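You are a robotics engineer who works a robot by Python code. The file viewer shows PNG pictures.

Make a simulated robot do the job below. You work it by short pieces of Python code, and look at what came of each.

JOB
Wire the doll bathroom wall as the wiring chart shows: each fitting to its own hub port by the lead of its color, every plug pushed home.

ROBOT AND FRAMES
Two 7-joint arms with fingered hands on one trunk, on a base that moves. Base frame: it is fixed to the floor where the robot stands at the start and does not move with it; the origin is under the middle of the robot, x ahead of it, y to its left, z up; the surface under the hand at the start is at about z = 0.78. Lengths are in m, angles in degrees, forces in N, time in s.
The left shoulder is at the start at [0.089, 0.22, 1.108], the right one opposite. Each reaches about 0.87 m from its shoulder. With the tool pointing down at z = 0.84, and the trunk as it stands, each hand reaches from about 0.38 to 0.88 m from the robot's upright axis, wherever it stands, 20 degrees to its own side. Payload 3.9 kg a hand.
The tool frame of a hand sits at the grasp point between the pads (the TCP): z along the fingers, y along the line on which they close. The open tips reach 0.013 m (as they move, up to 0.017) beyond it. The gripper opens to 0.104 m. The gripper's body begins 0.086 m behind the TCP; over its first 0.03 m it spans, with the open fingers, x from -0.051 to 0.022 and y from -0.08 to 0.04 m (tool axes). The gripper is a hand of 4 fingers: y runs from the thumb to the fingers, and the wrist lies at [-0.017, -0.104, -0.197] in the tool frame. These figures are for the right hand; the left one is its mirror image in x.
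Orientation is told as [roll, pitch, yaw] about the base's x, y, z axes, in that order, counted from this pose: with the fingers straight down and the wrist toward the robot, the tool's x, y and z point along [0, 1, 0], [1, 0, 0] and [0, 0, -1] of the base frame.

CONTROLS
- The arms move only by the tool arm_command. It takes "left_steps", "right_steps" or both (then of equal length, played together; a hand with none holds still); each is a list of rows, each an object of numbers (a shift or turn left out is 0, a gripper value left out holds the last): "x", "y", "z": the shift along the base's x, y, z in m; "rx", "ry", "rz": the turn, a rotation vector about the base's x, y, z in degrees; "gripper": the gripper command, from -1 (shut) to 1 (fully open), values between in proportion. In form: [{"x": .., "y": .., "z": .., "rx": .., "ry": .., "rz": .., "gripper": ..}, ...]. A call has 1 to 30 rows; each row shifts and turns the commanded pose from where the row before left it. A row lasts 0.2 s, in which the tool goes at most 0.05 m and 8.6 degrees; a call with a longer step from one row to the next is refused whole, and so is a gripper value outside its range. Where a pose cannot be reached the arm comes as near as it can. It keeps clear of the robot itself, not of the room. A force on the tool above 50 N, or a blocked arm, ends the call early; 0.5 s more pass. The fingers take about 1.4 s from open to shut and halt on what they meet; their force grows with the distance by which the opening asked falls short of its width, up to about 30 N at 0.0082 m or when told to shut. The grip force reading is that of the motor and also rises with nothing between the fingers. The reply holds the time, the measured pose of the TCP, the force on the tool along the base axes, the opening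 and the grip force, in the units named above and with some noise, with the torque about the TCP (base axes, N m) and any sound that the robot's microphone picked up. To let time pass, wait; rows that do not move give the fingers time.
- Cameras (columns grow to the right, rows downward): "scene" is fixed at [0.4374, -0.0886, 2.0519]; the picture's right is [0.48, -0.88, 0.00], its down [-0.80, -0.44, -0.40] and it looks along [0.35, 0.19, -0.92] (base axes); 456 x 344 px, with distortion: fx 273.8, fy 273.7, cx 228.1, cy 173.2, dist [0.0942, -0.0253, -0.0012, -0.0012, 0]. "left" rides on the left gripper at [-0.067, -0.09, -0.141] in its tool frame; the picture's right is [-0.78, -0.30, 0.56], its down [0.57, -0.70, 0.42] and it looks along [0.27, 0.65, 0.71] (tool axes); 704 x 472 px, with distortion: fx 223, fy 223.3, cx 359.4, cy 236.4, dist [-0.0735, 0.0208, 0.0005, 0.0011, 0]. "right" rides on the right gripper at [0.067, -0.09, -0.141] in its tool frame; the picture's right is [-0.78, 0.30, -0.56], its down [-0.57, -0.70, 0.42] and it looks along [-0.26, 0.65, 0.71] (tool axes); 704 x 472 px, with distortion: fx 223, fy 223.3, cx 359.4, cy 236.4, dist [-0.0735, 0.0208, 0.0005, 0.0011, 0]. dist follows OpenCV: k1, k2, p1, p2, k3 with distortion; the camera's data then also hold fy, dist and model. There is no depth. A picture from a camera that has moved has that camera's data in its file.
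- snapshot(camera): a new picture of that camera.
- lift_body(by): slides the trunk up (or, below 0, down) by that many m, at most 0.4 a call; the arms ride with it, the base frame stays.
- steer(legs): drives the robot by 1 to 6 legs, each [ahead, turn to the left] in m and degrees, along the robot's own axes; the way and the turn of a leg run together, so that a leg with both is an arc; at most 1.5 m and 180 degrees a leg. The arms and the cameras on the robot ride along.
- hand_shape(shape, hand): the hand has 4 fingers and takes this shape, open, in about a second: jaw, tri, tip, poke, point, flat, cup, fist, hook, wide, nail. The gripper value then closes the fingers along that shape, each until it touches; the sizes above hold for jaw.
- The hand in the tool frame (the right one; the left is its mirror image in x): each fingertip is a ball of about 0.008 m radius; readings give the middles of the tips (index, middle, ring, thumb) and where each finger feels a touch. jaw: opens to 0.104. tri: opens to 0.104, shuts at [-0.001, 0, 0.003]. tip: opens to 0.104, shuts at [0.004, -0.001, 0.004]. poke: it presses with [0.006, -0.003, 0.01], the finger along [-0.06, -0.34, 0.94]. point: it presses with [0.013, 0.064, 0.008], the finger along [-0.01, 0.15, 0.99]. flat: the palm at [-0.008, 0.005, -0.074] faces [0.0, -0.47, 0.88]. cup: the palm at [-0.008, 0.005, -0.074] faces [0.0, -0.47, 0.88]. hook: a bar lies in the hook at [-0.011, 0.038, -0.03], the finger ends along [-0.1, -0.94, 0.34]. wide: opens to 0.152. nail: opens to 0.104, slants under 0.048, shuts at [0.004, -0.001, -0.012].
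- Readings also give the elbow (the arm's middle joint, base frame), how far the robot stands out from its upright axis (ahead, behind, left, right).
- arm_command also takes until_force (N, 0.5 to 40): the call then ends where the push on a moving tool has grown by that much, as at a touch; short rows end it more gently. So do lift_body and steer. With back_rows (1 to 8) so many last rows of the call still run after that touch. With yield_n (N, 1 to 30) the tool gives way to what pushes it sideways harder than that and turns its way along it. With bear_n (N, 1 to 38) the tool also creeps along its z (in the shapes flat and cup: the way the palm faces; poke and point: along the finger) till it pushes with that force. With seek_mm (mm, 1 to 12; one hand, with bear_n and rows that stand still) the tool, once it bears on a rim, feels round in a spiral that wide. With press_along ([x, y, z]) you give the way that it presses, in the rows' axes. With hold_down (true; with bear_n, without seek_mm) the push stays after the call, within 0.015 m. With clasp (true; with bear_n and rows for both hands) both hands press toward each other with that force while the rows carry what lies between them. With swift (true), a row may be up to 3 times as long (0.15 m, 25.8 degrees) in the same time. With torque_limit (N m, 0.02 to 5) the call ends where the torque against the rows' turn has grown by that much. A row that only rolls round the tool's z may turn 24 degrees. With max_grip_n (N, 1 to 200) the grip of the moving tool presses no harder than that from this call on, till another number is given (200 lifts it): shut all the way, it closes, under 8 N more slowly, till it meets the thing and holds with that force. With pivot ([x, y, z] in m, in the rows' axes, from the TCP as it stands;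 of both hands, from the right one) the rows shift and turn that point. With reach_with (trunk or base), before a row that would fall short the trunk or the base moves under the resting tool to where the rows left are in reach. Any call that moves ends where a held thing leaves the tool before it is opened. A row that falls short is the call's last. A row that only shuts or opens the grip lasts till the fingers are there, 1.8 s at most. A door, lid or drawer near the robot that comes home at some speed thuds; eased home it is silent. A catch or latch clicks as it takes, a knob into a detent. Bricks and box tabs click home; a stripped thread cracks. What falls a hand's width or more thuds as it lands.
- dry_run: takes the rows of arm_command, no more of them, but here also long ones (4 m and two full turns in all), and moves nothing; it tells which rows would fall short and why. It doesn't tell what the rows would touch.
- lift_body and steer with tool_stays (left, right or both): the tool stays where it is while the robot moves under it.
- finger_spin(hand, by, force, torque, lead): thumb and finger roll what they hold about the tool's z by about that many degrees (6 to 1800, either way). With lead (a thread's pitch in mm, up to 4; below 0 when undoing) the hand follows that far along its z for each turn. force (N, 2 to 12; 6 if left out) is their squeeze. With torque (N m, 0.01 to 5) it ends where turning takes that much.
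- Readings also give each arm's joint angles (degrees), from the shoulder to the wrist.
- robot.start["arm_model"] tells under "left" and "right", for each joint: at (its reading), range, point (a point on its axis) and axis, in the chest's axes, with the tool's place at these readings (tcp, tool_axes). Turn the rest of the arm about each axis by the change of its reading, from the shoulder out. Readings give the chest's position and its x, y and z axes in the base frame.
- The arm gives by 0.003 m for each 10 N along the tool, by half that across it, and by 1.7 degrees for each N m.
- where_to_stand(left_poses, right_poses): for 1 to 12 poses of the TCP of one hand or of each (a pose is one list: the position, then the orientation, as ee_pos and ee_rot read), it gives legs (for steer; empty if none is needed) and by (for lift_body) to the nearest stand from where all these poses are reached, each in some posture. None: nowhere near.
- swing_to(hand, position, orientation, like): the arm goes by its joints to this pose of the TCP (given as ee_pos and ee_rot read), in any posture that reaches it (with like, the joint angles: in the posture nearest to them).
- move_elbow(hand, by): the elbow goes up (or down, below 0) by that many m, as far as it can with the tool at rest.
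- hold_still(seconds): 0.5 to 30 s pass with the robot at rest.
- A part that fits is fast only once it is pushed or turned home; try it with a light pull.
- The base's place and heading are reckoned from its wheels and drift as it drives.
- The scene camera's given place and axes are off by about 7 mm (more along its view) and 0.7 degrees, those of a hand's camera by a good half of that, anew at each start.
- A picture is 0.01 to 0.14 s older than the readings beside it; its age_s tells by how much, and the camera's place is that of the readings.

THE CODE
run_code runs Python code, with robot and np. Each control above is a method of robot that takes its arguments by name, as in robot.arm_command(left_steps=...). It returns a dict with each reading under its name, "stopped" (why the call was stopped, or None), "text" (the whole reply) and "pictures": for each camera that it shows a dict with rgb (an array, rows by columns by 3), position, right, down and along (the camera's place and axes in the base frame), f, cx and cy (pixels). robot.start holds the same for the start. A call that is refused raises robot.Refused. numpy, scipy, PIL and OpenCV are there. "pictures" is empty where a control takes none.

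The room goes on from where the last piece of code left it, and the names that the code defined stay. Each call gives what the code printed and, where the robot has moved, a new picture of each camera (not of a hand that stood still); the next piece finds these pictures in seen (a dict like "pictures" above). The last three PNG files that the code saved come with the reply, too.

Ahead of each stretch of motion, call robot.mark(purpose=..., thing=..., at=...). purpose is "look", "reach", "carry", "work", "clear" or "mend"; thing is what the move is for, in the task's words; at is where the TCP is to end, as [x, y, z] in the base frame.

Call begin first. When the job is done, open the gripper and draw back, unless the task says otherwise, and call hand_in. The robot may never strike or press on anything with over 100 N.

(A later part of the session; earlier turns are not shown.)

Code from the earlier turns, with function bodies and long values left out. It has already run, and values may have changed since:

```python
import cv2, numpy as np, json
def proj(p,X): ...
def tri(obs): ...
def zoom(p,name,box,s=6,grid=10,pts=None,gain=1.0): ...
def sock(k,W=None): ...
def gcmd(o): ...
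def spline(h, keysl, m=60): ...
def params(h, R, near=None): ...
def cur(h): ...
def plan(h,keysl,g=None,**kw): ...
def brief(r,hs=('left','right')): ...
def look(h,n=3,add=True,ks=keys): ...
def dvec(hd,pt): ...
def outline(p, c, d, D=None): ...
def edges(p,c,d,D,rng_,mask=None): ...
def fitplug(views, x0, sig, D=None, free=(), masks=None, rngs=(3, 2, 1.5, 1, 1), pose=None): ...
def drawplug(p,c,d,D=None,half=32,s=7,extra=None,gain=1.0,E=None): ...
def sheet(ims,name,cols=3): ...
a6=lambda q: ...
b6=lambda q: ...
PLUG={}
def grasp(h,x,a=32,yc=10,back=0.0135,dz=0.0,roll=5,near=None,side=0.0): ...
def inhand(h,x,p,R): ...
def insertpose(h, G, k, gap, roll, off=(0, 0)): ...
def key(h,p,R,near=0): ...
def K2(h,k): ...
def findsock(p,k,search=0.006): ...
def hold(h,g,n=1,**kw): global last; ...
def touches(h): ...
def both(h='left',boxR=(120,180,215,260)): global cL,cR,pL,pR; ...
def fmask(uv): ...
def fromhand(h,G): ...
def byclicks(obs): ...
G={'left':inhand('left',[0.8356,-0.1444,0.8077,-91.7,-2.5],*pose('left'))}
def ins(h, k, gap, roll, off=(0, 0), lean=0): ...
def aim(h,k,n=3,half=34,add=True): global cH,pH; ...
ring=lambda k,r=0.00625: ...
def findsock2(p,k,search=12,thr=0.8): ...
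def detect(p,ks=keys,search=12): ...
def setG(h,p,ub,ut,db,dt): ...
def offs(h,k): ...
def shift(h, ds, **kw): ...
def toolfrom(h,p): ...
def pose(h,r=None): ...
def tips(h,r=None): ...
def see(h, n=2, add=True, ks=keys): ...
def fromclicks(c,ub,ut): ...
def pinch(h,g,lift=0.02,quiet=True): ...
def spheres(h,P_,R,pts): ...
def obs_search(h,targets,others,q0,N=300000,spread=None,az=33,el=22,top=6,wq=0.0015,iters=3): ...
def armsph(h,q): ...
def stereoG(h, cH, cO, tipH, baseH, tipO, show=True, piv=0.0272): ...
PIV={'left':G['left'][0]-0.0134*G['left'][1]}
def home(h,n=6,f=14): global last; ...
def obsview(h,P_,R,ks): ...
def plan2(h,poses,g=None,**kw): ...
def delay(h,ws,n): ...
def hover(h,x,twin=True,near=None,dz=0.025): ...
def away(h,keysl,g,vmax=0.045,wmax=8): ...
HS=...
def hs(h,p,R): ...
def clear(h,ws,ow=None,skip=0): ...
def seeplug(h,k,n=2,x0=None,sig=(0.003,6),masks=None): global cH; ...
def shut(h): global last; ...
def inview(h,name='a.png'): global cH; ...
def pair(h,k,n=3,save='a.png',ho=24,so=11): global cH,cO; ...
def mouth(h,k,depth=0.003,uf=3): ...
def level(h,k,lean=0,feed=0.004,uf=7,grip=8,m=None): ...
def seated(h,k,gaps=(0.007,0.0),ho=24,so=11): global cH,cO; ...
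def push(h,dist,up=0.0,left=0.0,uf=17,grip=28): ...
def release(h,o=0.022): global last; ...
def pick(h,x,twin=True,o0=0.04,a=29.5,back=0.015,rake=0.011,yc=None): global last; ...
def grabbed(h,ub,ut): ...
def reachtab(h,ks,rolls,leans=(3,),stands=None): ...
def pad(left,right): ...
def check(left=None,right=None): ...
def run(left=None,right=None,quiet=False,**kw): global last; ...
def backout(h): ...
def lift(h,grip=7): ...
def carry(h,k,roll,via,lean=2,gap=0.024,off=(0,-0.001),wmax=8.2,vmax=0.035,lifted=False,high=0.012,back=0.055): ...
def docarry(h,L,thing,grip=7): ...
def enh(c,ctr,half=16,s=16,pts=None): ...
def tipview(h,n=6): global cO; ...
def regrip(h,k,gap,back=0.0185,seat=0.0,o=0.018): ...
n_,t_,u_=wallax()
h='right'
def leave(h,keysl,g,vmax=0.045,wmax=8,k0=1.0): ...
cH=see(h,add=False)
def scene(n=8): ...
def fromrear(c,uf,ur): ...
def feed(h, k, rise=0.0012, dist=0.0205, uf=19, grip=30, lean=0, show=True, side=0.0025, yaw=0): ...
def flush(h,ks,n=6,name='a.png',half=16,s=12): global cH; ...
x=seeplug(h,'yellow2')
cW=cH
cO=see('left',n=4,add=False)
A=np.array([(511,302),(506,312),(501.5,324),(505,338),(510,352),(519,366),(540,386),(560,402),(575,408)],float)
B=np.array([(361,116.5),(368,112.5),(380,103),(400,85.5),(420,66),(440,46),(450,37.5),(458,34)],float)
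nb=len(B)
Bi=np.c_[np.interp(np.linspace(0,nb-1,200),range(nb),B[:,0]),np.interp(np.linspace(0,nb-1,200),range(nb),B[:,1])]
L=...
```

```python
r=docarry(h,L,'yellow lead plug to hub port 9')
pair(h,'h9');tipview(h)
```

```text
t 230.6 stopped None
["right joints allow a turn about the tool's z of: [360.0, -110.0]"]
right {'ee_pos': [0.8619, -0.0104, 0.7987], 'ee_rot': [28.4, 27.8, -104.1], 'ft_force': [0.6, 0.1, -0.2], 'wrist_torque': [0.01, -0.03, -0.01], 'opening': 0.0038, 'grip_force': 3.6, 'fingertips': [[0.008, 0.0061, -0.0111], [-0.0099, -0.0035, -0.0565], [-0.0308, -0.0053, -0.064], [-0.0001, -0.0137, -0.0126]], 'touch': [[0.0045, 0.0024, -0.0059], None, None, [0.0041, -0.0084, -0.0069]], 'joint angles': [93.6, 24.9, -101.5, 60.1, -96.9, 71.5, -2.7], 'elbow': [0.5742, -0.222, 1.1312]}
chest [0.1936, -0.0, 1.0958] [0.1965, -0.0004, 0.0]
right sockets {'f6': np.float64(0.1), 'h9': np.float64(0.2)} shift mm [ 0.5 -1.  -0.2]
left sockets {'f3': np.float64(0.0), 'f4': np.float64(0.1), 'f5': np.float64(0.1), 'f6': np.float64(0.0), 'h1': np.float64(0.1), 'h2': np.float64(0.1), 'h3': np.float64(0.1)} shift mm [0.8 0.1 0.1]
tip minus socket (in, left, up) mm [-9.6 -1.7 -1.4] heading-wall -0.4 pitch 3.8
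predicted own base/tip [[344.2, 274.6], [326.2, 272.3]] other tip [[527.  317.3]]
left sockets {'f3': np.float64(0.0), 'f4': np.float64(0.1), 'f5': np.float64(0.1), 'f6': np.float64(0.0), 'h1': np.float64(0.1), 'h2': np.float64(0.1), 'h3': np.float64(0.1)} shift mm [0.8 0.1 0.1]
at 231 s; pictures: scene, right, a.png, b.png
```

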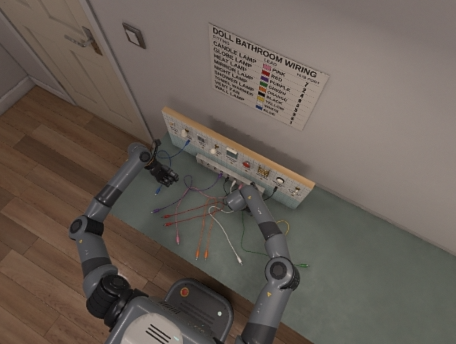

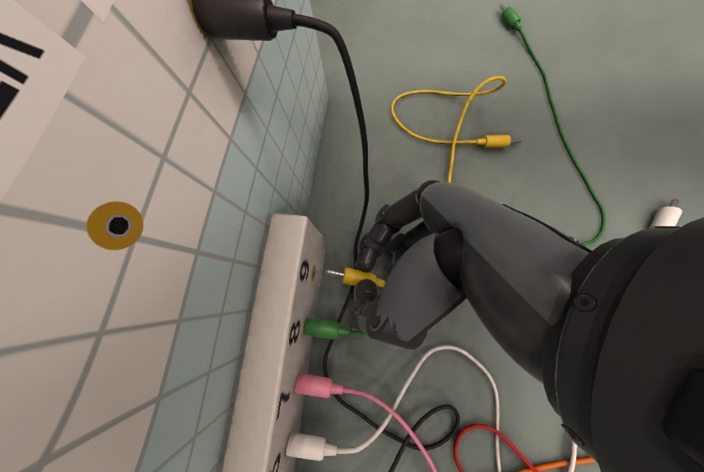

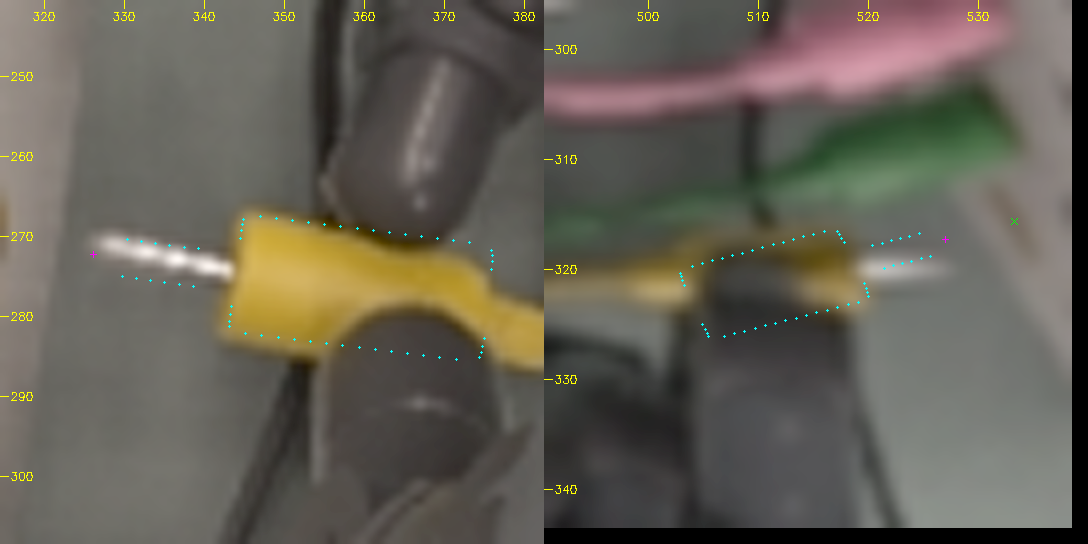

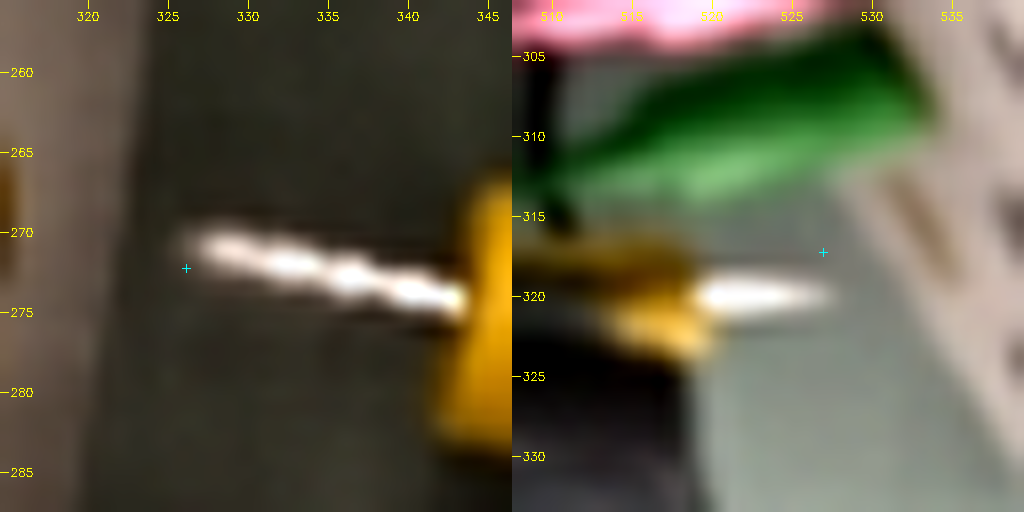

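```python
stereoG(h,cH,cO,(325.6,271.0),(343.5,274.8),(527.7,319.7),show=True)
offs(h,'h9')
```

```text
resid [array([0.6, 0. ]), array([ 0.3, -0.1])] pinch to tip 0.0303 a_eff 21.1 skew 11.9
tip minus socket (in, left, up) mm [-9.8 -2.4  2.6] heading-wall -4.7 pitch 11.9
at 231 s; pictures: a.png
```

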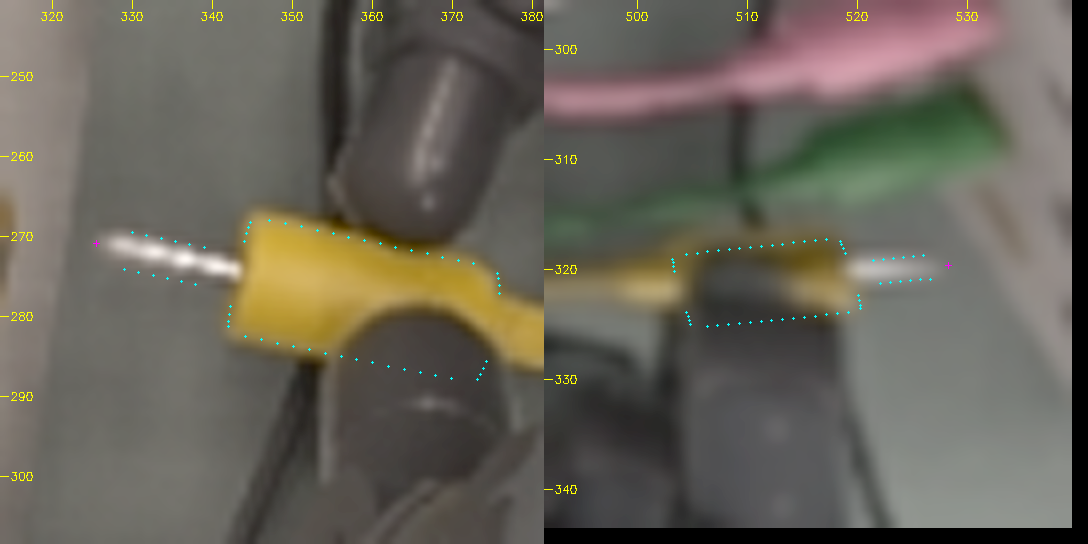

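```python
robot.mark(purpose='work',thing='yellow plug into hub port 9',at=[float(v) for v in pose(h)[0]+0.024*n_])
r=mouth(h,'h9')
pair(h,'h9')
```

```text
tip minus socket (in, left, up) mm [-9.8 -2.4  2.6] heading-wall -4.7 pitch 11.9
t 232.3 stopped None
["right joints allow a turn about the tool's z of: [360.0, -110.0]"]
right {'ee_pos': [0.8751, -0.0087, 0.7967], 'ee_rot': [28.2, 27.9, -104.2], 'ft_force': [-1.6, 0.3, 0.6], 'wrist_torque': [-0.01, -0.01, -0.01], 'opening': 0.0035, 'grip_force': 3.1, 'fingertips': [[0.008, 0.0061, -0.0111], [-0.0114, -0.0036, -0.0525], [-0.0309, -0.0062, -0.06], [-0.0001, -0.0137, -0.0126]], 'touch': [[0.004, 0.0021, -0.0059], None, None, [0.0028, -0.0087, -0.0064]], 'joint angles': [92.8, 22.9, -101.1, 55.6, -96.5, 71.3, -5.2], 'elbow': [0.5754, -0.2141, 1.1247]}
chest [0.1934, 0.0001, 1.0958] [0.1965, -0.0004, 0.0]
right sockets {'f6': np.float64(0.1), 'h6': np.float64(0.2), 'h9': np.float64(0.3)} shift mm [ 1.  -0.1 -0.1]
left sockets {'f3': np.float64(0.0), 'f4': np.float64(0.2), 'f5': np.float64(0.2), 'f6': np.float64(0.1), 'h1': np.float64(0.1), 'h2': np.float64(0.1), 'h3': np.float64(0.1)} shift mm [0.9 0.1 0.1]
tip minus socket (in, left, up) mm [1.6 0.6 0.6] heading-wall -4.6 pitch 11.8
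predicted own base/tip [[343.7, 274.8], [325.6, 271.0]] other tip [[534.6 315.4]]
at 232 s; pictures: scene, right, a.png
```

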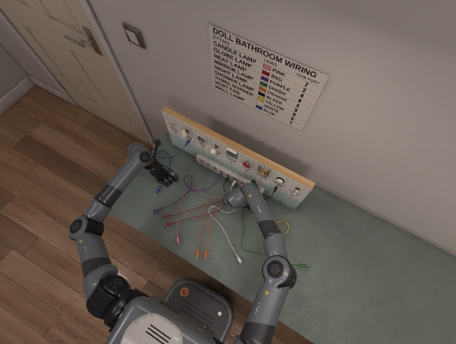

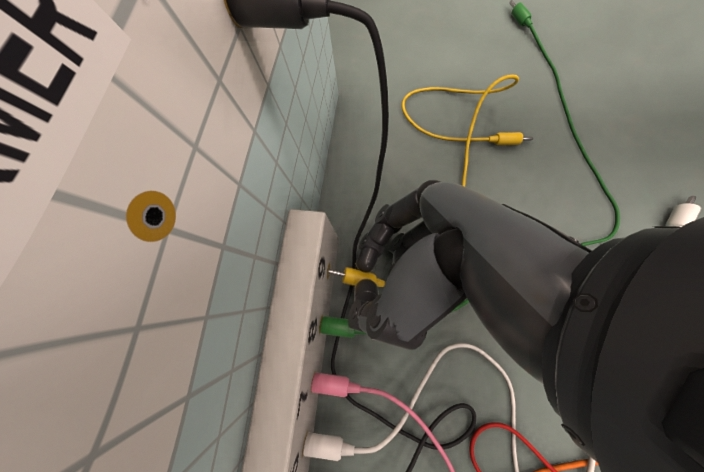

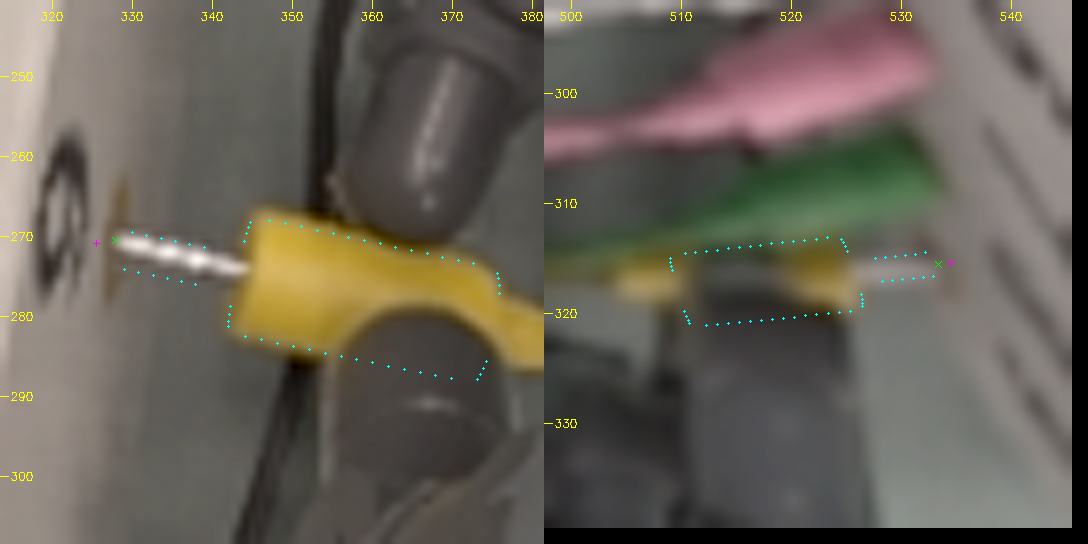

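```python
r=feed(h,'h9',lean=0,dist=0.0225,uf=21)
```

```text
angle 12.6 off [-0.  -0.1  6.6]
right clearance wall/lamps/table/other [-0.     0.009  0.016  0.237] at rows [0 0 0 0]
None [-2.5, 0.1, -2.3] 6.8
t 235.3 stopped None
["right joints allow a turn about the tool's z of: [360.0, -110.0]"]
right {'ee_pos': [0.8897, -0.0108, 0.8039], 'ee_rot': [28.0, 27.8, -104.4], 'ft_force': [-17.9, -4.3, -1.0], 'wrist_torque': [0.07, -0.04, -0.14], 'opening': 0.0007, 'grip_force': 29.9, 'fingertips': [[0.0075, 0.0077, -0.01], [-0.0111, -0.0025, -0.0568], [-0.0306, -0.0039, -0.0643], [-0.0051, -0.0098, -0.0132]], 'touch': [[0.0061, 0.0048, -0.0054], None, None, [-0.0011, -0.0045, -0.0077]], 'joint angles': [92.4, 20.9, -100.3, 49.9, -95.5, 71.8, -9.4], 'elbow': [0.5731, -0.2069, 1.1176]}
chest [0.1925, -0.0016, 1.0965] [0.1964, -0.0004, 0.0]
tips [[0.8884, -0.0235, 0.8112], [0.8804, -0.0039, 0.8167]]
touch 0 [ 0.8905 -0.0191  0.8084]
touch 3 [ 0.8855 -0.0086  0.8116]
right sockets {'f6': np.float64(0.0)} shift mm [0.2 0.8 0.1]
left sockets {'f3': np.float64(0.1), 'f4': np.float64(0.2), 'f5': np.float64(0.1), 'f6': np.float64(0.1), 'h1': np.float64(0.3), 'h2': np.float64(0.2), 'h3': np.float64(0.0)} shift mm [ 1.  -0.   0.6]
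pinch minus socket [-12.6  -1.3   0.5]
at 235 s; pictures: scene, right, a.png
```

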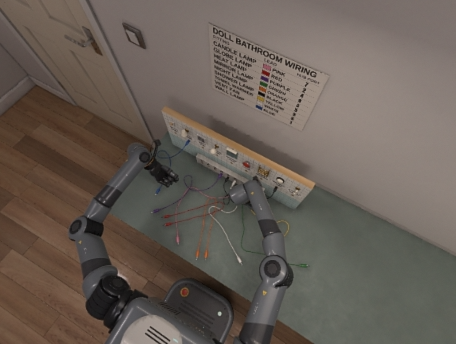

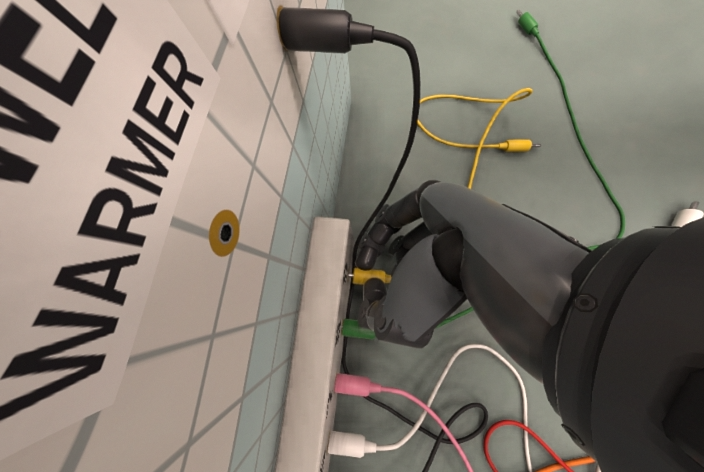

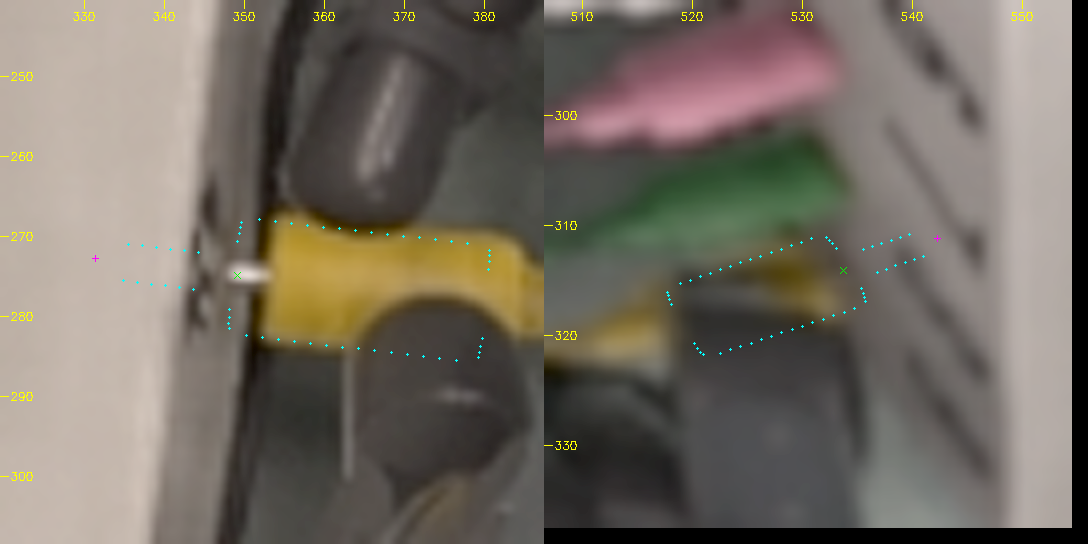

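```python
regrip(h,'h9',0.0037,back=0.0295,seat=0.001)
seated(h,'h9',(0.0037,))
```

```text
None 0.0197 [-0.5, 0.2, 0.0] None []
right sockets {'f6': np.float64(0.1), 'h6': np.float64(0.4), 'h8': np.float64(2.1)} shift mm [ 0.3 -0.5 -0.5]
pinch minus socket [-14.8   1.5   2. ]
t 239.0 stopped None
["right joints allow a turn about the tool's z of: [360.0, -110.0]"]
right {'ee_pos': [0.8688, -0.0114, 0.8038], 'ee_rot': [28.3, 28.0, -104.0], 'ft_force': [-2.4, -2.9, 0.8], 'mean force': [-0.91, -1.26, 0.02], 'wrist_torque': [0.04, -0.01, -0.04], 'opening': 0.0001, 'grip_force': 29.7, 'fingertips': [[0.0079, 0.0032, -0.0141], [-0.0108, -0.0034, -0.0526], [-0.0293, -0.0069, -0.0591], [-0.0031, -0.0107, -0.0137]], 'touch': [[0.0033, -0.0026, -0.0076], None, None, [0.0007, -0.0058, -0.0068]], 'joint angles': [93.7, 24.6, -101.0, 58.7, -96.6, 71.8, -3.9], 'elbow': [0.5759, -0.2239, 1.1316]}
chest [0.1938, 0.0001, 1.095] [0.1965, -0.0004, 0.0]
tips [[0.8665, -0.0216, 0.8166], [0.8609, -0.0048, 0.8182]]
touch 0 [ 0.8677 -0.0128  0.8123]
touch 3 [ 0.8668 -0.0087  0.8121]
right sockets {'f6': np.float64(0.0)} shift mm [ 0.9 -0.9  0.8]
left sockets {'f3': np.float64(0.1), 'f4': np.float64(0.3), 'f5': np.float64(0.2), 'f6': np.float64(0.1), 'h1': np.float64(0.1), 'h2': np.float64(0.2), 'h3': np.float64(0.1)} shift mm [ 0.2 -0.3  0.1]
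pinch minus socket [-34.8  -2.4   1.5]
at 239 s; pictures: scene, right, a.png
```

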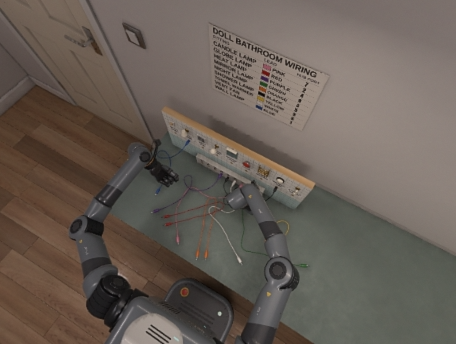

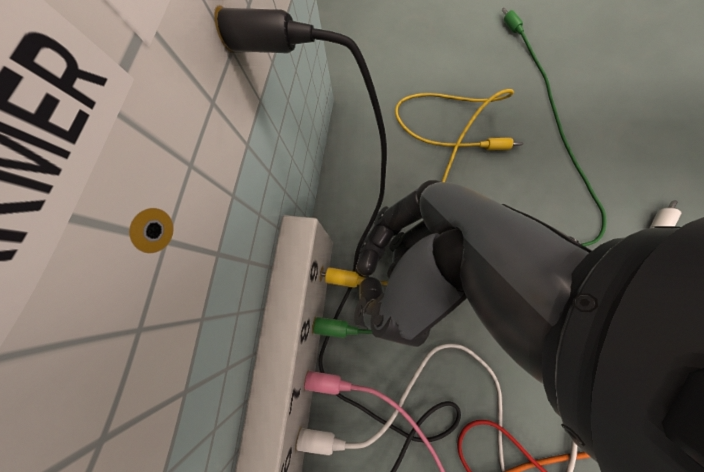

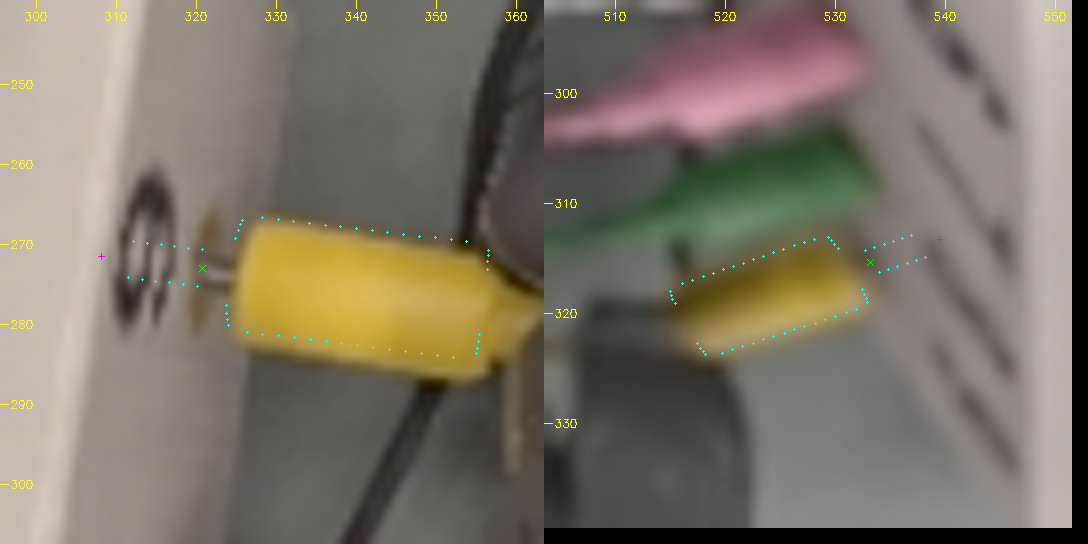

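```python
r=push(h,0.018,left=-0.0003,up=-0.0012,uf=22,grip=30)
seated(h,'h9',(0.0,))
```

```text
t 241.2 stopped stopped in row 7 (right hand): the force on the tool changed by as much as was asked; the commanded pose now lies on the row's line, as far along as the tool got
["right joints allow a turn about the tool's z of: [360.0, -110.0]", "stopped in row 7 (right hand): the force on the tool changed by as much as was asked; the commanded pose now lies on the row's line, as far along as the tool got"]
right {'ee_pos': [0.8747, -0.0088, 0.8072], 'ee_rot': [28.5, 28.1, -103.9], 'ft_force': [-7.8, -1.1, 6.5], 'wrist_torque': [0.01, -0.05, -0.02], 'opening': 0.0001, 'grip_force': 14.0, 'fingertips': [[0.0071, -0.0014, -0.015], [-0.0114, -0.0028, -0.0513], [-0.0293, -0.0069, -0.0591], [-0.0039, -0.0069, -0.0132]], 'touch': [[0.0034, -0.0031, -0.0097], None, None, [0.0012, -0.0044, -0.0081]], 'joint angles': [93.4, 23.6, -100.7, 56.2, -96.4, 71.7, -5.5], 'elbow': [0.5762, -0.2187, 1.1295]}
chest [0.1916, 0.0003, 1.0967] [0.1967, -0.0004, 0.0]
tips [[0.8722, -0.015, 0.8225], [0.8656, -0.005, 0.819]]
touch 0 [ 0.8726 -0.0104  0.8176]
touch 3 [ 0.872  -0.0079  0.8161]
right sockets {'f6': np.float64(0.0)} shift mm [ 0.  -0.4  0. ]
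left sockets {'f3': np.float64(0.1), 'f4': np.float64(0.2), 'f5': np.float64(0.1), 'f6': np.float64(0.1), 'h1': np.float64(0.2), 'h2': np.float64(0.1), 'h3': np.float64(0.1)} shift mm [1.2 1.1 0.5]
pinch minus socket [-27.7  -0.3   4.5]
at 241 s; pictures: scene, right, a.png
```

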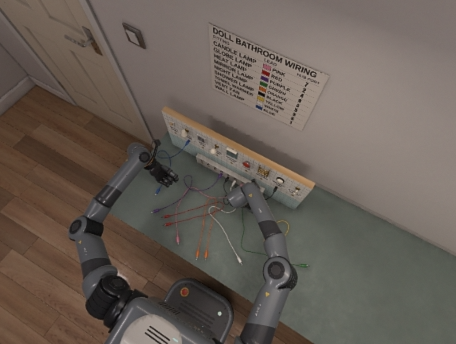

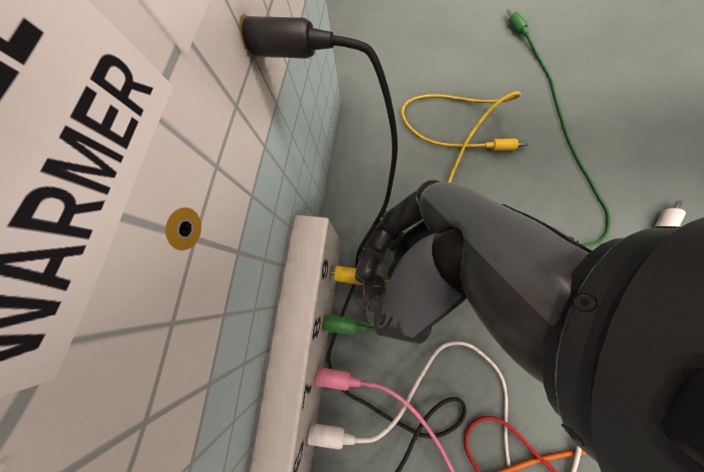

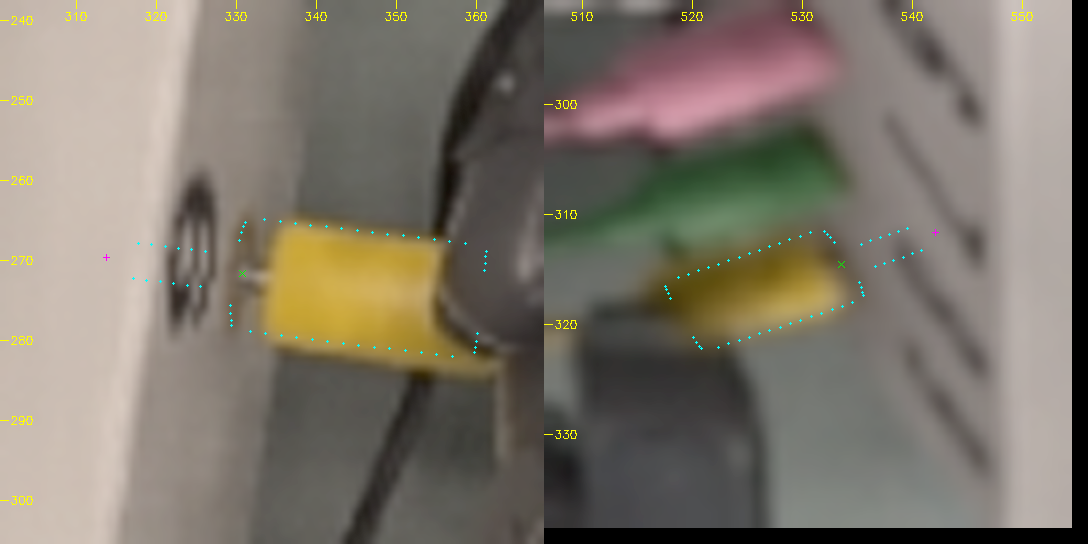

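```python
robot.mark(purpose='mend',thing='yellow plug in hub port 9',at=[float(v) for v in pose(h)[0]])
regrip(h,'h9',0.0035,back=0.0285,seat=-0.0012)
seated(h,'h9',(0.0035,))
```

```text
None 0.0168 [0.0, 0.2, 0.7] None []
right sockets {'f6': np.float64(0.1), 'h6': np.float64(0.1)} shift mm [ 1.1 -0.5 -1. ]
pinch minus socket [-28.8  -0.9   0.3]
t 244.3 stopped None
["right joints allow a turn about the tool's z of: [360.0, -110.0]"]
right {'ee_pos': [0.8716, -0.0105, 0.7988], 'ee_rot': [28.2, 27.9, -104.1], 'ft_force': [0.7, -2.9, 0.2], 'mean force': [-0.5, -0.62, 0.1], 'wrist_torque': [0.08, 0.12, -0.14], 'opening': 0.0006, 'grip_force': 30.4, 'fingertips': [[0.008, 0.0073, -0.0114], [-0.011, -0.0027, -0.0484], [-0.0305, -0.0071, -0.0561], [0.0006, -0.0094, -0.0138]], 'touch': [[0.0096, 0.0011, -0.0055], None, None, [0.002, -0.0035, -0.0126]], 'joint angles': [93.2, 23.7, -101.0, 57.2, -96.7, 71.6, -4.4], 'elbow': [0.5739, -0.2164, 1.127]}
chest [0.1946, -0.0003, 1.0968] [0.1965, -0.0004, 0.0]
tips [[0.8701, -0.0234, 0.8076], [0.8664, -0.0066, 0.8142]]
touch 0 [ 0.876  -0.0171  0.8066]
touch 3 [ 0.8669 -0.0119  0.8111]
right sockets {'f6': np.float64(0.0)} shift mm [ 0.3 -0.5  0.3]
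left sockets {'f3': np.float64(0.1), 'f4': np.float64(0.3), 'f5': np.float64(0.2), 'h1': np.float64(0.1), 'h2': np.float64(0.1), 'h3': np.float64(0.2)} shift mm [-0.3  0.4  0.4]
pinch minus socket [-31.3  -1.5  -2.8]
at 245 s; pictures: scene, right, a.png
```

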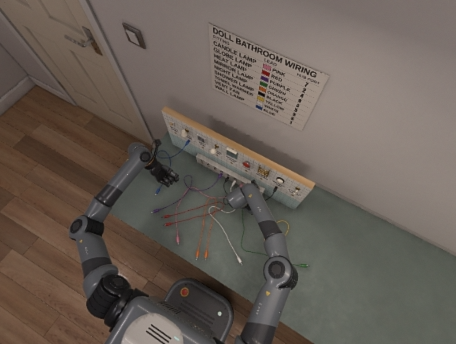

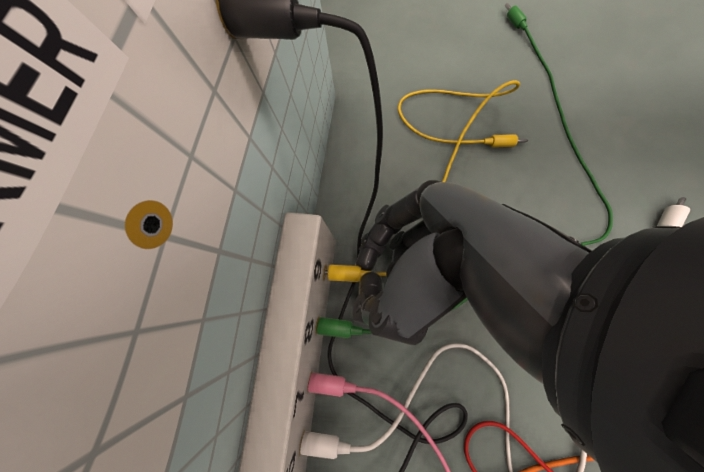

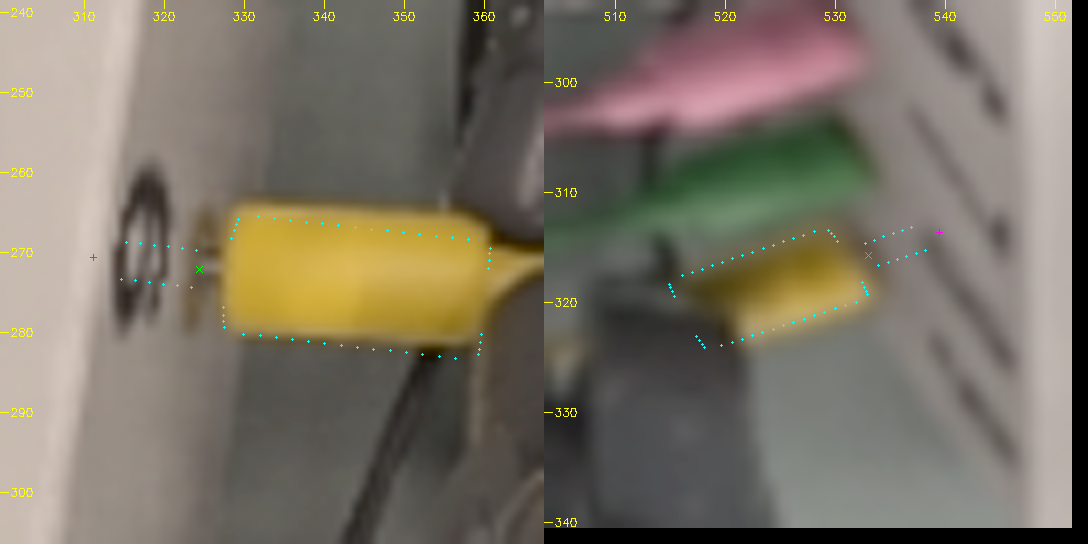

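```python
robot.mark(purpose='work',thing='yellow plug into hub port 9',at=[float(v) for v in pose(h)[0]+0.004*n_])
r=push(h,0.016,left=0.002,up=0.0015,uf=22,grip=30)
seated(h,'h9',(0.0,))
```

```text
t 246.5 stopped stopped in row 6 (right hand): the force on the tool changed by as much as was asked; the commanded pose now lies on the row's line, as far along as the tool got
["right joints allow a turn about the tool's z of: [360.0, -110.0]", 'heard: snap', "stopped in row 6 (right hand): the force on the tool changed by as much as was asked; the commanded pose now lies on the row's line, as far along as the tool got"]
right {'ee_pos': [0.8749, -0.0093, 0.7977], 'ee_rot': [27.3, 27.7, -105.6], 'ft_force': [-7.3, -3.8, -0.1], 'wrist_torque': [0.07, 0.08, -0.29], 'opening': 0.0002, 'grip_force': 29.6, 'fingertips': [[0.008, 0.0073, -0.0114], [-0.0113, -0.0016, -0.0571], [-0.0302, -0.0044, -0.0638], [-0.0018, -0.0069, -0.015]], 'touch': [[0.0098, 0.0026, -0.0087], None, None, [0.0006, -0.0019, -0.0145]], 'joint angles': [92.5, 22.2, -100.5, 54.0, -95.9, 72.5, -5.7], 'elbow': [0.5773, -0.2125, 1.123]}
chest [0.1936, -0.0002, 1.0956] [0.1967, -0.0004, 0.0]
tips [[0.8732, -0.0222, 0.8065], [0.8668, -0.0067, 0.812]]
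touch 0 [ 0.8773 -0.0183  0.8073]
touch 3 [ 0.8678 -0.0119  0.8102]
right sockets {'f6': np.float64(0.0), 'h6': np.float64(0.1)} shift mm [0.8 0.5 0.5]
left sockets {'f3': np.float64(0.1), 'f4': np.float64(0.2), 'f5': np.float64(0.3), 'f6': np.float64(0.1), 'h1': np.float64(0.2), 'h2': np.float64(0.1), 'h3': np.float64(0.1)} shift mm [ 1.3 -0.2  1. ]
pinch minus socket [-28.3  -0.2  -4. ]
at 246 s; pictures: scene, right, a.png
```

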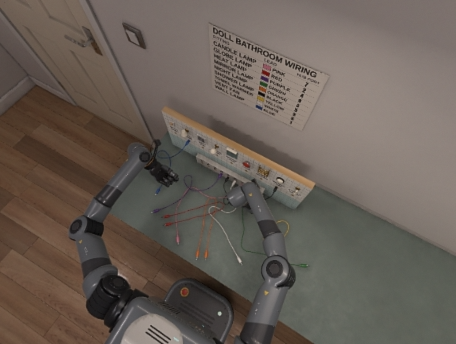

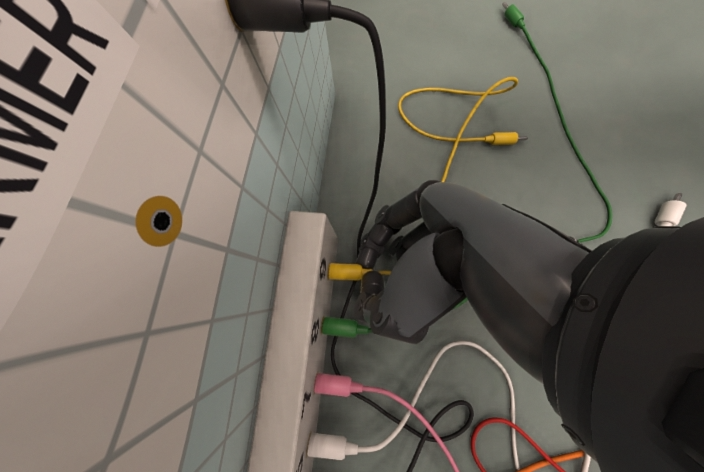

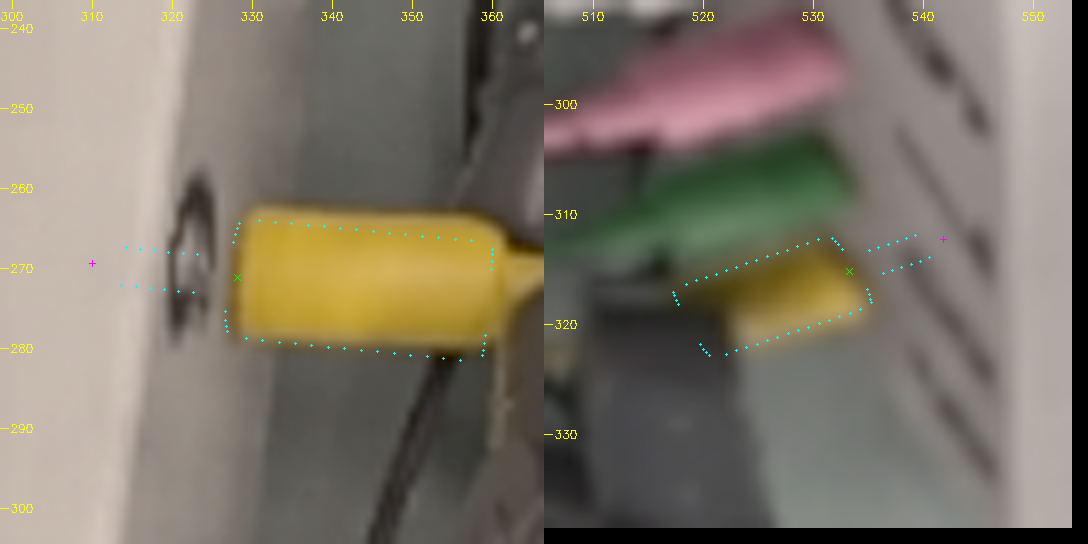

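```python
robot.mark(purpose='clear',thing='yellow plug in hub port 9',at=[float(v) for v in pose(h)[0]])
release(h)
flush(h,('h9','h8','h7','h6'),name='b.png')
FILLED=['h4','h5','h6','h7','h8','h9','f1','f7']
def plugclear(h,p,R,ks):
    C=hs(h,p,R);out={}
    for k in ks:
        d=[]
        for a,b,rr in ((0,0.0235,0.0055),(0.0235,0.045,0.003)):
            s=np.clip((sock(k)-C)@n_,a,b);d.append((np.linalg.norm(C-(sock(k)-s[:,None]*n_),axis=1)-HS[:,3]-rr).min())
        out[k]=round(min(d)*1e3)
    return out
G['right']=(np.array([0.0152,-0.008,-0.0029]),G['right'][1]);
Gr=inhand('right',fromclicks(cH,(345.3,275.7),(327.2,274)),*pose(h))
d0=np.array([np.cos(np.radians(30))*np.cos(np.radians(14.3)),-np.sin(np.radians(14.3)),np.sin(np.radians(30))*np.cos(np.radians(14.3))]);G['right']=(np.array([0.0152,-0.008,-0.0029]),d0)
for k,nb in (('f8',['f7']),('f6',['f7','f5']),('f5',['f6','f4']),('f4',['f5','f3'])):
  for roll in (0,10,20,30,45,55):
    ph,Rh=ins(h,k,-0.002,roll,lean=4);print(k,roll,plugclear(h,ph,Rh,nb),check(right=[(pose(h)[0]-0.1*n_+[0,0,0.06],pose(h)[1],None),(ph-0.05*n_,Rh,None),(ph+0.006*n_,Rh,None)])[:110],end=' ');clear(h,[(ph,Rh)])
cO=see('left',n=4,add=False);print(cO['position'])
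zoom(cO,'a.png',(560,280,704,440),6,gain=1.5,pts=proj(cO,[sock(k)-g*n_ for k in ('f4','f5','f6','f7','f8') for g in (0,0.01,0.024)]));
```

```text
None 0.0231 [-1.2, 0.8, 0.4] None []
right sockets {'f6': np.float64(0.1), 'h6': np.float64(0.2)} shift mm [ 0.2 -1.1 -0.1]
f8 0 {'f7': 17} every row is in reach right clearance wall/lamps/table/other [-0.002 -0.004  0.139  0.331] at rows [0 0 0 0]
f8 10 {'f7': 22} every row is in reach right clearance wall/lamps/table/other [-0.002 -0.006  0.136  0.364] at rows [0 0 0 0]
f8 20 {'f7': 27} every row is in reach right clearance wall/lamps/table/other [-0.001 -0.006  0.133  0.397] at rows [0 0 0 0]
f8 30 {'f7': 33} every row is in reach right clearance wall/lamps/table/other [-0.001 -0.006  0.127  0.431] at rows [0 0 0 0]
f8 45 {'f7': 43} every row is in reach right clearance wall/lamps/table/other [-0.    -0.005  0.116  0.469] at rows [0 0 0 0]
f8 55 {'f7': 49} every row is in reach right clearance wall/lamps/table/other [-0.    -0.007  0.11   0.475] at rows [0 0 0 0]
f6 0 {'f7': 19, 'f5': 17} right hand would fall short: row 3 (row 3: joint 4 at its end (1 is at the shoulder); short by 0.007 m and 0.0 right clearance wall/lamps/table/other [-0.002  0.016  0.139  0.201] at rows [0 0 0 0]
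f6 10 {'f7': 13, 'f5': 22} every row is in reach right clearance wall/lamps/table/other [-0.002  0.016  0.136  0.234] at rows [0 0 0 0]
f6 20 {'f7': 6, 'f5': 27} every row is in reach right clearance wall/lamps/table/other [-0.001  0.014  0.133  0.267] at rows [0 0 0 0]
f6 30 {'f7': 2, 'f5': 33} every row is in reach right clearance wall/lamps/table/other [-0.001  0.009  0.127  0.298] at rows [0 0 0 0]
f6 45 {'f7': 9, 'f5': 43} every row is in reach right clearance wall/lamps/table/other [-0.     0.001  0.116  0.33 ] at rows [0 0 0 0]
f6 55 {'f7': -3, 'f5': 49} every row is in reach right clearance wall/lamps/table/other [-0.    -0.     0.11   0.335] at rows [0 0 0 0]
f5 0 {'f6': 19, 'f4': 17} right hand would fall short: row 2, 3 (row 2: the arm is stretched; short by 0.011 m and 2.0 degrees; no clear right clearance wall/lamps/table/other [-0.002  0.009  0.139  0.148] at rows [0 0 0 0]
f5 10 {'f6': 13, 'f4': 22} right hand would fall short: row 3 (row 3: the arm would meet the robot's body; short by 0.042 m and 0.0 degre right clearance wall/lamps/table/other [-0.002  0.01   0.136  0.179] at rows [0 0 0 0]
f5 20 {'f6': 6, 'f4': 27} right hand would fall short: row 3 (row 3: joint 4 at its end (1 is at the shoulder); short by 0.014 m and 0.0 right clearance wall/lamps/table/other [-0.001  0.01   0.133  0.209] at rows [0 0 0 0]
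f5 30 {'f6': 2, 'f4': 33} every row is in reach right clearance wall/lamps/table/other [-0.001  0.006  0.127  0.239] at rows [0 0 0 0]
f5 45 {'f6': 9, 'f4': 43} every row is in reach right clearance wall/lamps/table/other [-0.    -0.003  0.116  0.264] at rows [0 0 0 0]
f5 55 {'f6': -3, 'f4': 49} every row is in reach right clearance wall/lamps/table/other [-0.    -0.005  0.11   0.27 ] at rows [0 0 0 0]
f4 0 {'f5': 19, 'f3': 17} right hand would fall short: row 2, 3 (row 2: the arm is stretched; short by 0.056 m and 9.0 degrees; no clear right clearance wall/lamps/table/other [-0.002 -0.001  0.139  0.104] at rows [0 0 0 0]
f4 10 {'f5': 13, 'f3': 22} right hand would fall short: row 2, 3 (row 2: the arm would meet the robot's body; short by 0.041 m and 4.0 de right clearance wall/lamps/table/other [-0.002  0.001  0.136  0.133] at rows [0 0 0 0]
f4 20 {'f5': 6, 'f3': 27} right hand would fall short: row 2, 3 (row 2: the arm is stretched; short by 0.022 m and 1.0 degrees; no clear right clearance wall/lamps/table/other [-0.001  0.01   0.133  0.161] at rows [0 0 0 0]
f4 30 {'f5': 2, 'f3': 33} right hand would fall short: row 3 (row 3: the arm would meet the robot's body; short by 0.05 m and 0.0 degree right clearance wall/lamps/table/other [-0.001  0.01   0.127  0.177] at rows [0 0 0 0]
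f4 45 {'f5': 9, 'f3': 43} right hand would fall short: row 3 (row 3: joint 4 at its end (1 is at the shoulder); short by 0.007 m and 0.0 right clearance wall/lamps/table/other [-0.     0.002  0.116  0.2  ] at rows [0 0 0 0]
f4 55 {'f5': -3, 'f3': 49} every row is in reach right clearance wall/lamps/table/other [-0.     0.002  0.11   0.205] at rows [0 0 0 0]
left sockets {'f3': np.float64(0.1), 'f4': np.float64(0.3), 'f5': np.float64(0.2), 'f6': np.float64(0.2), 'h1': np.float64(0.1), 'h2': np.float64(0.3), 'h3': np.float64(0.1)} shift mm [-0.6 -0.6  0.4]
[0.8339257  0.43764333 0.98171177]
at 248 s; pictures: scene, right, b.png, a.png
```

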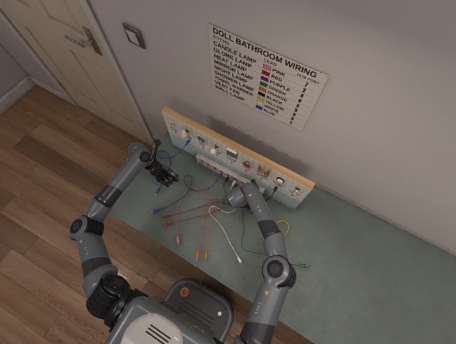

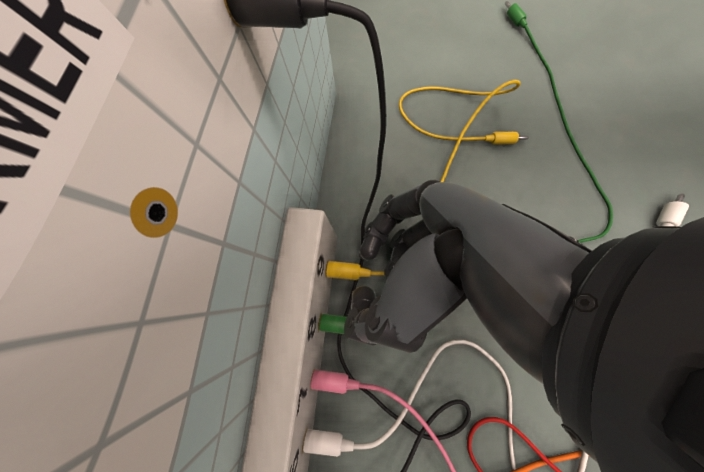

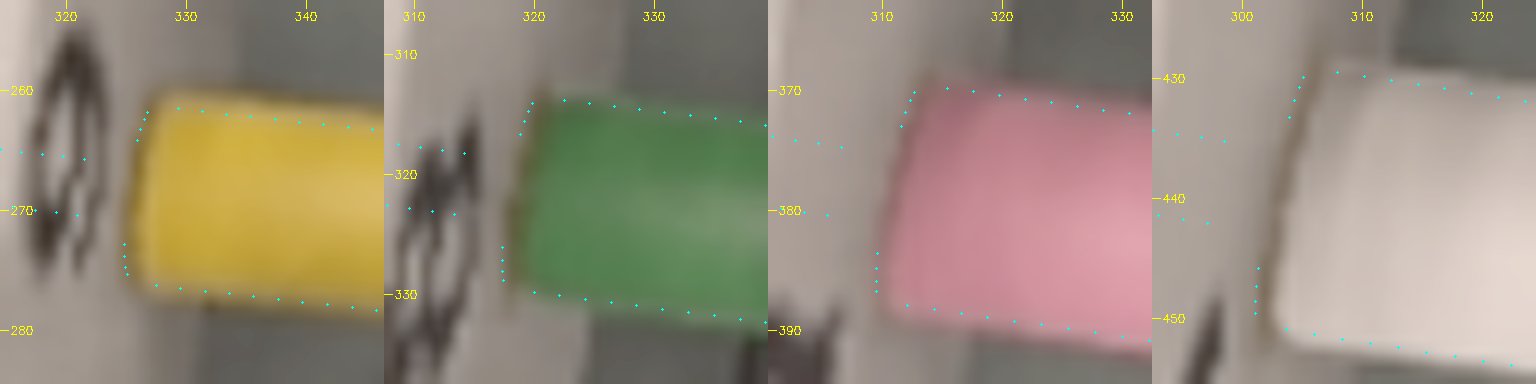

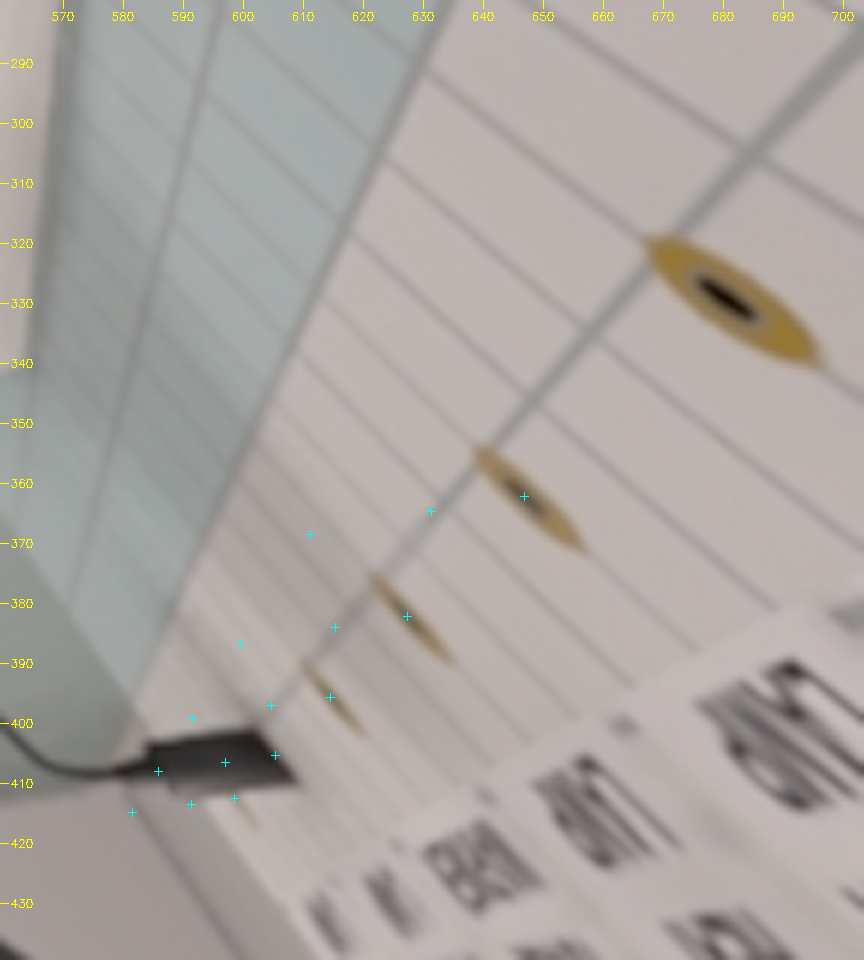

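```python
cH=see(h,n=4,add=False)
x0=fromrear(cH,(518.5,138.0),(497,138.5));print(x0)
x,D,sd,E=fitplug([cH],x0,[0.003,0.003,0.0001,6,0.1],rngs=(4,3,2,1.5,1,1));print(x.round(4));PLUG['yellow1']=x
x0=np.array(PLUG['green2']);xg,D,sd,E=fitplug([cH],x0,[0.004,0.004,0.0001,6,0.1],rngs=(4,3,2,1.5,1,1));print(xg.round(4))
sheet([drawplug(cH,q[:3],dvec(q[3],0),half=30,s=8,gain=1.3) for q in (x,xg)],'a.png')
hv=hover(h,x,twin=False,near=-180);print(hv)
L=away(h,[(np.array([0.74,-0.05,0.885]),-60,29,20),(np.array([0.68,-0.11,0.865]),-135,29,8),(hv[0]+[-0.02,0,0.025],-172,29.5,3),hv],0.024)
print(len(L),check(right=L));clear(h,L,skip=0);clear(h,L,skip=4)
print([plugclear(h,w[0],w[1],['f7'])['f7'] for w in L])
```

```text
right sockets {'f6': np.float64(0.0), 'h6': np.float64(0.2)} shift mm [ 0.2 -1.1 -0.1]
[ 7.22140262e-01 -1.60602449e-01  7.86200000e-01 -1.73403301e+02
  0.00000000e+00]
[ 7.260000e-01 -1.612000e-01  7.862000e-01 -1.746603e+02 -1.210000e-02]
[ 7.11100e-01 -3.50600e-01  7.86200e-01 -6.65616e+01  1.23000e-02]
(array([ 0.73937473, -0.15779359,  0.80215566]), np.float64(-185.6603038878894), 29.5, 3)
24 every row is in reach
right clearance wall/lamps/table/other [ 0.012 -0.02   0.025  0.232] at rows [20 19  0  6]
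right clearance wall/lamps/table/other [ 0.012 -0.02   0.025  0.232] at rows [20 19 23  6]
[70, 84, 99, 103, 104, 104, 105, 106, 107, 108, 106, 105, 106, 95, 78, 64, 54, 51, 56, 60, 68, 76, 79, 81]
at 248 s; pictures: scene, a.png
```

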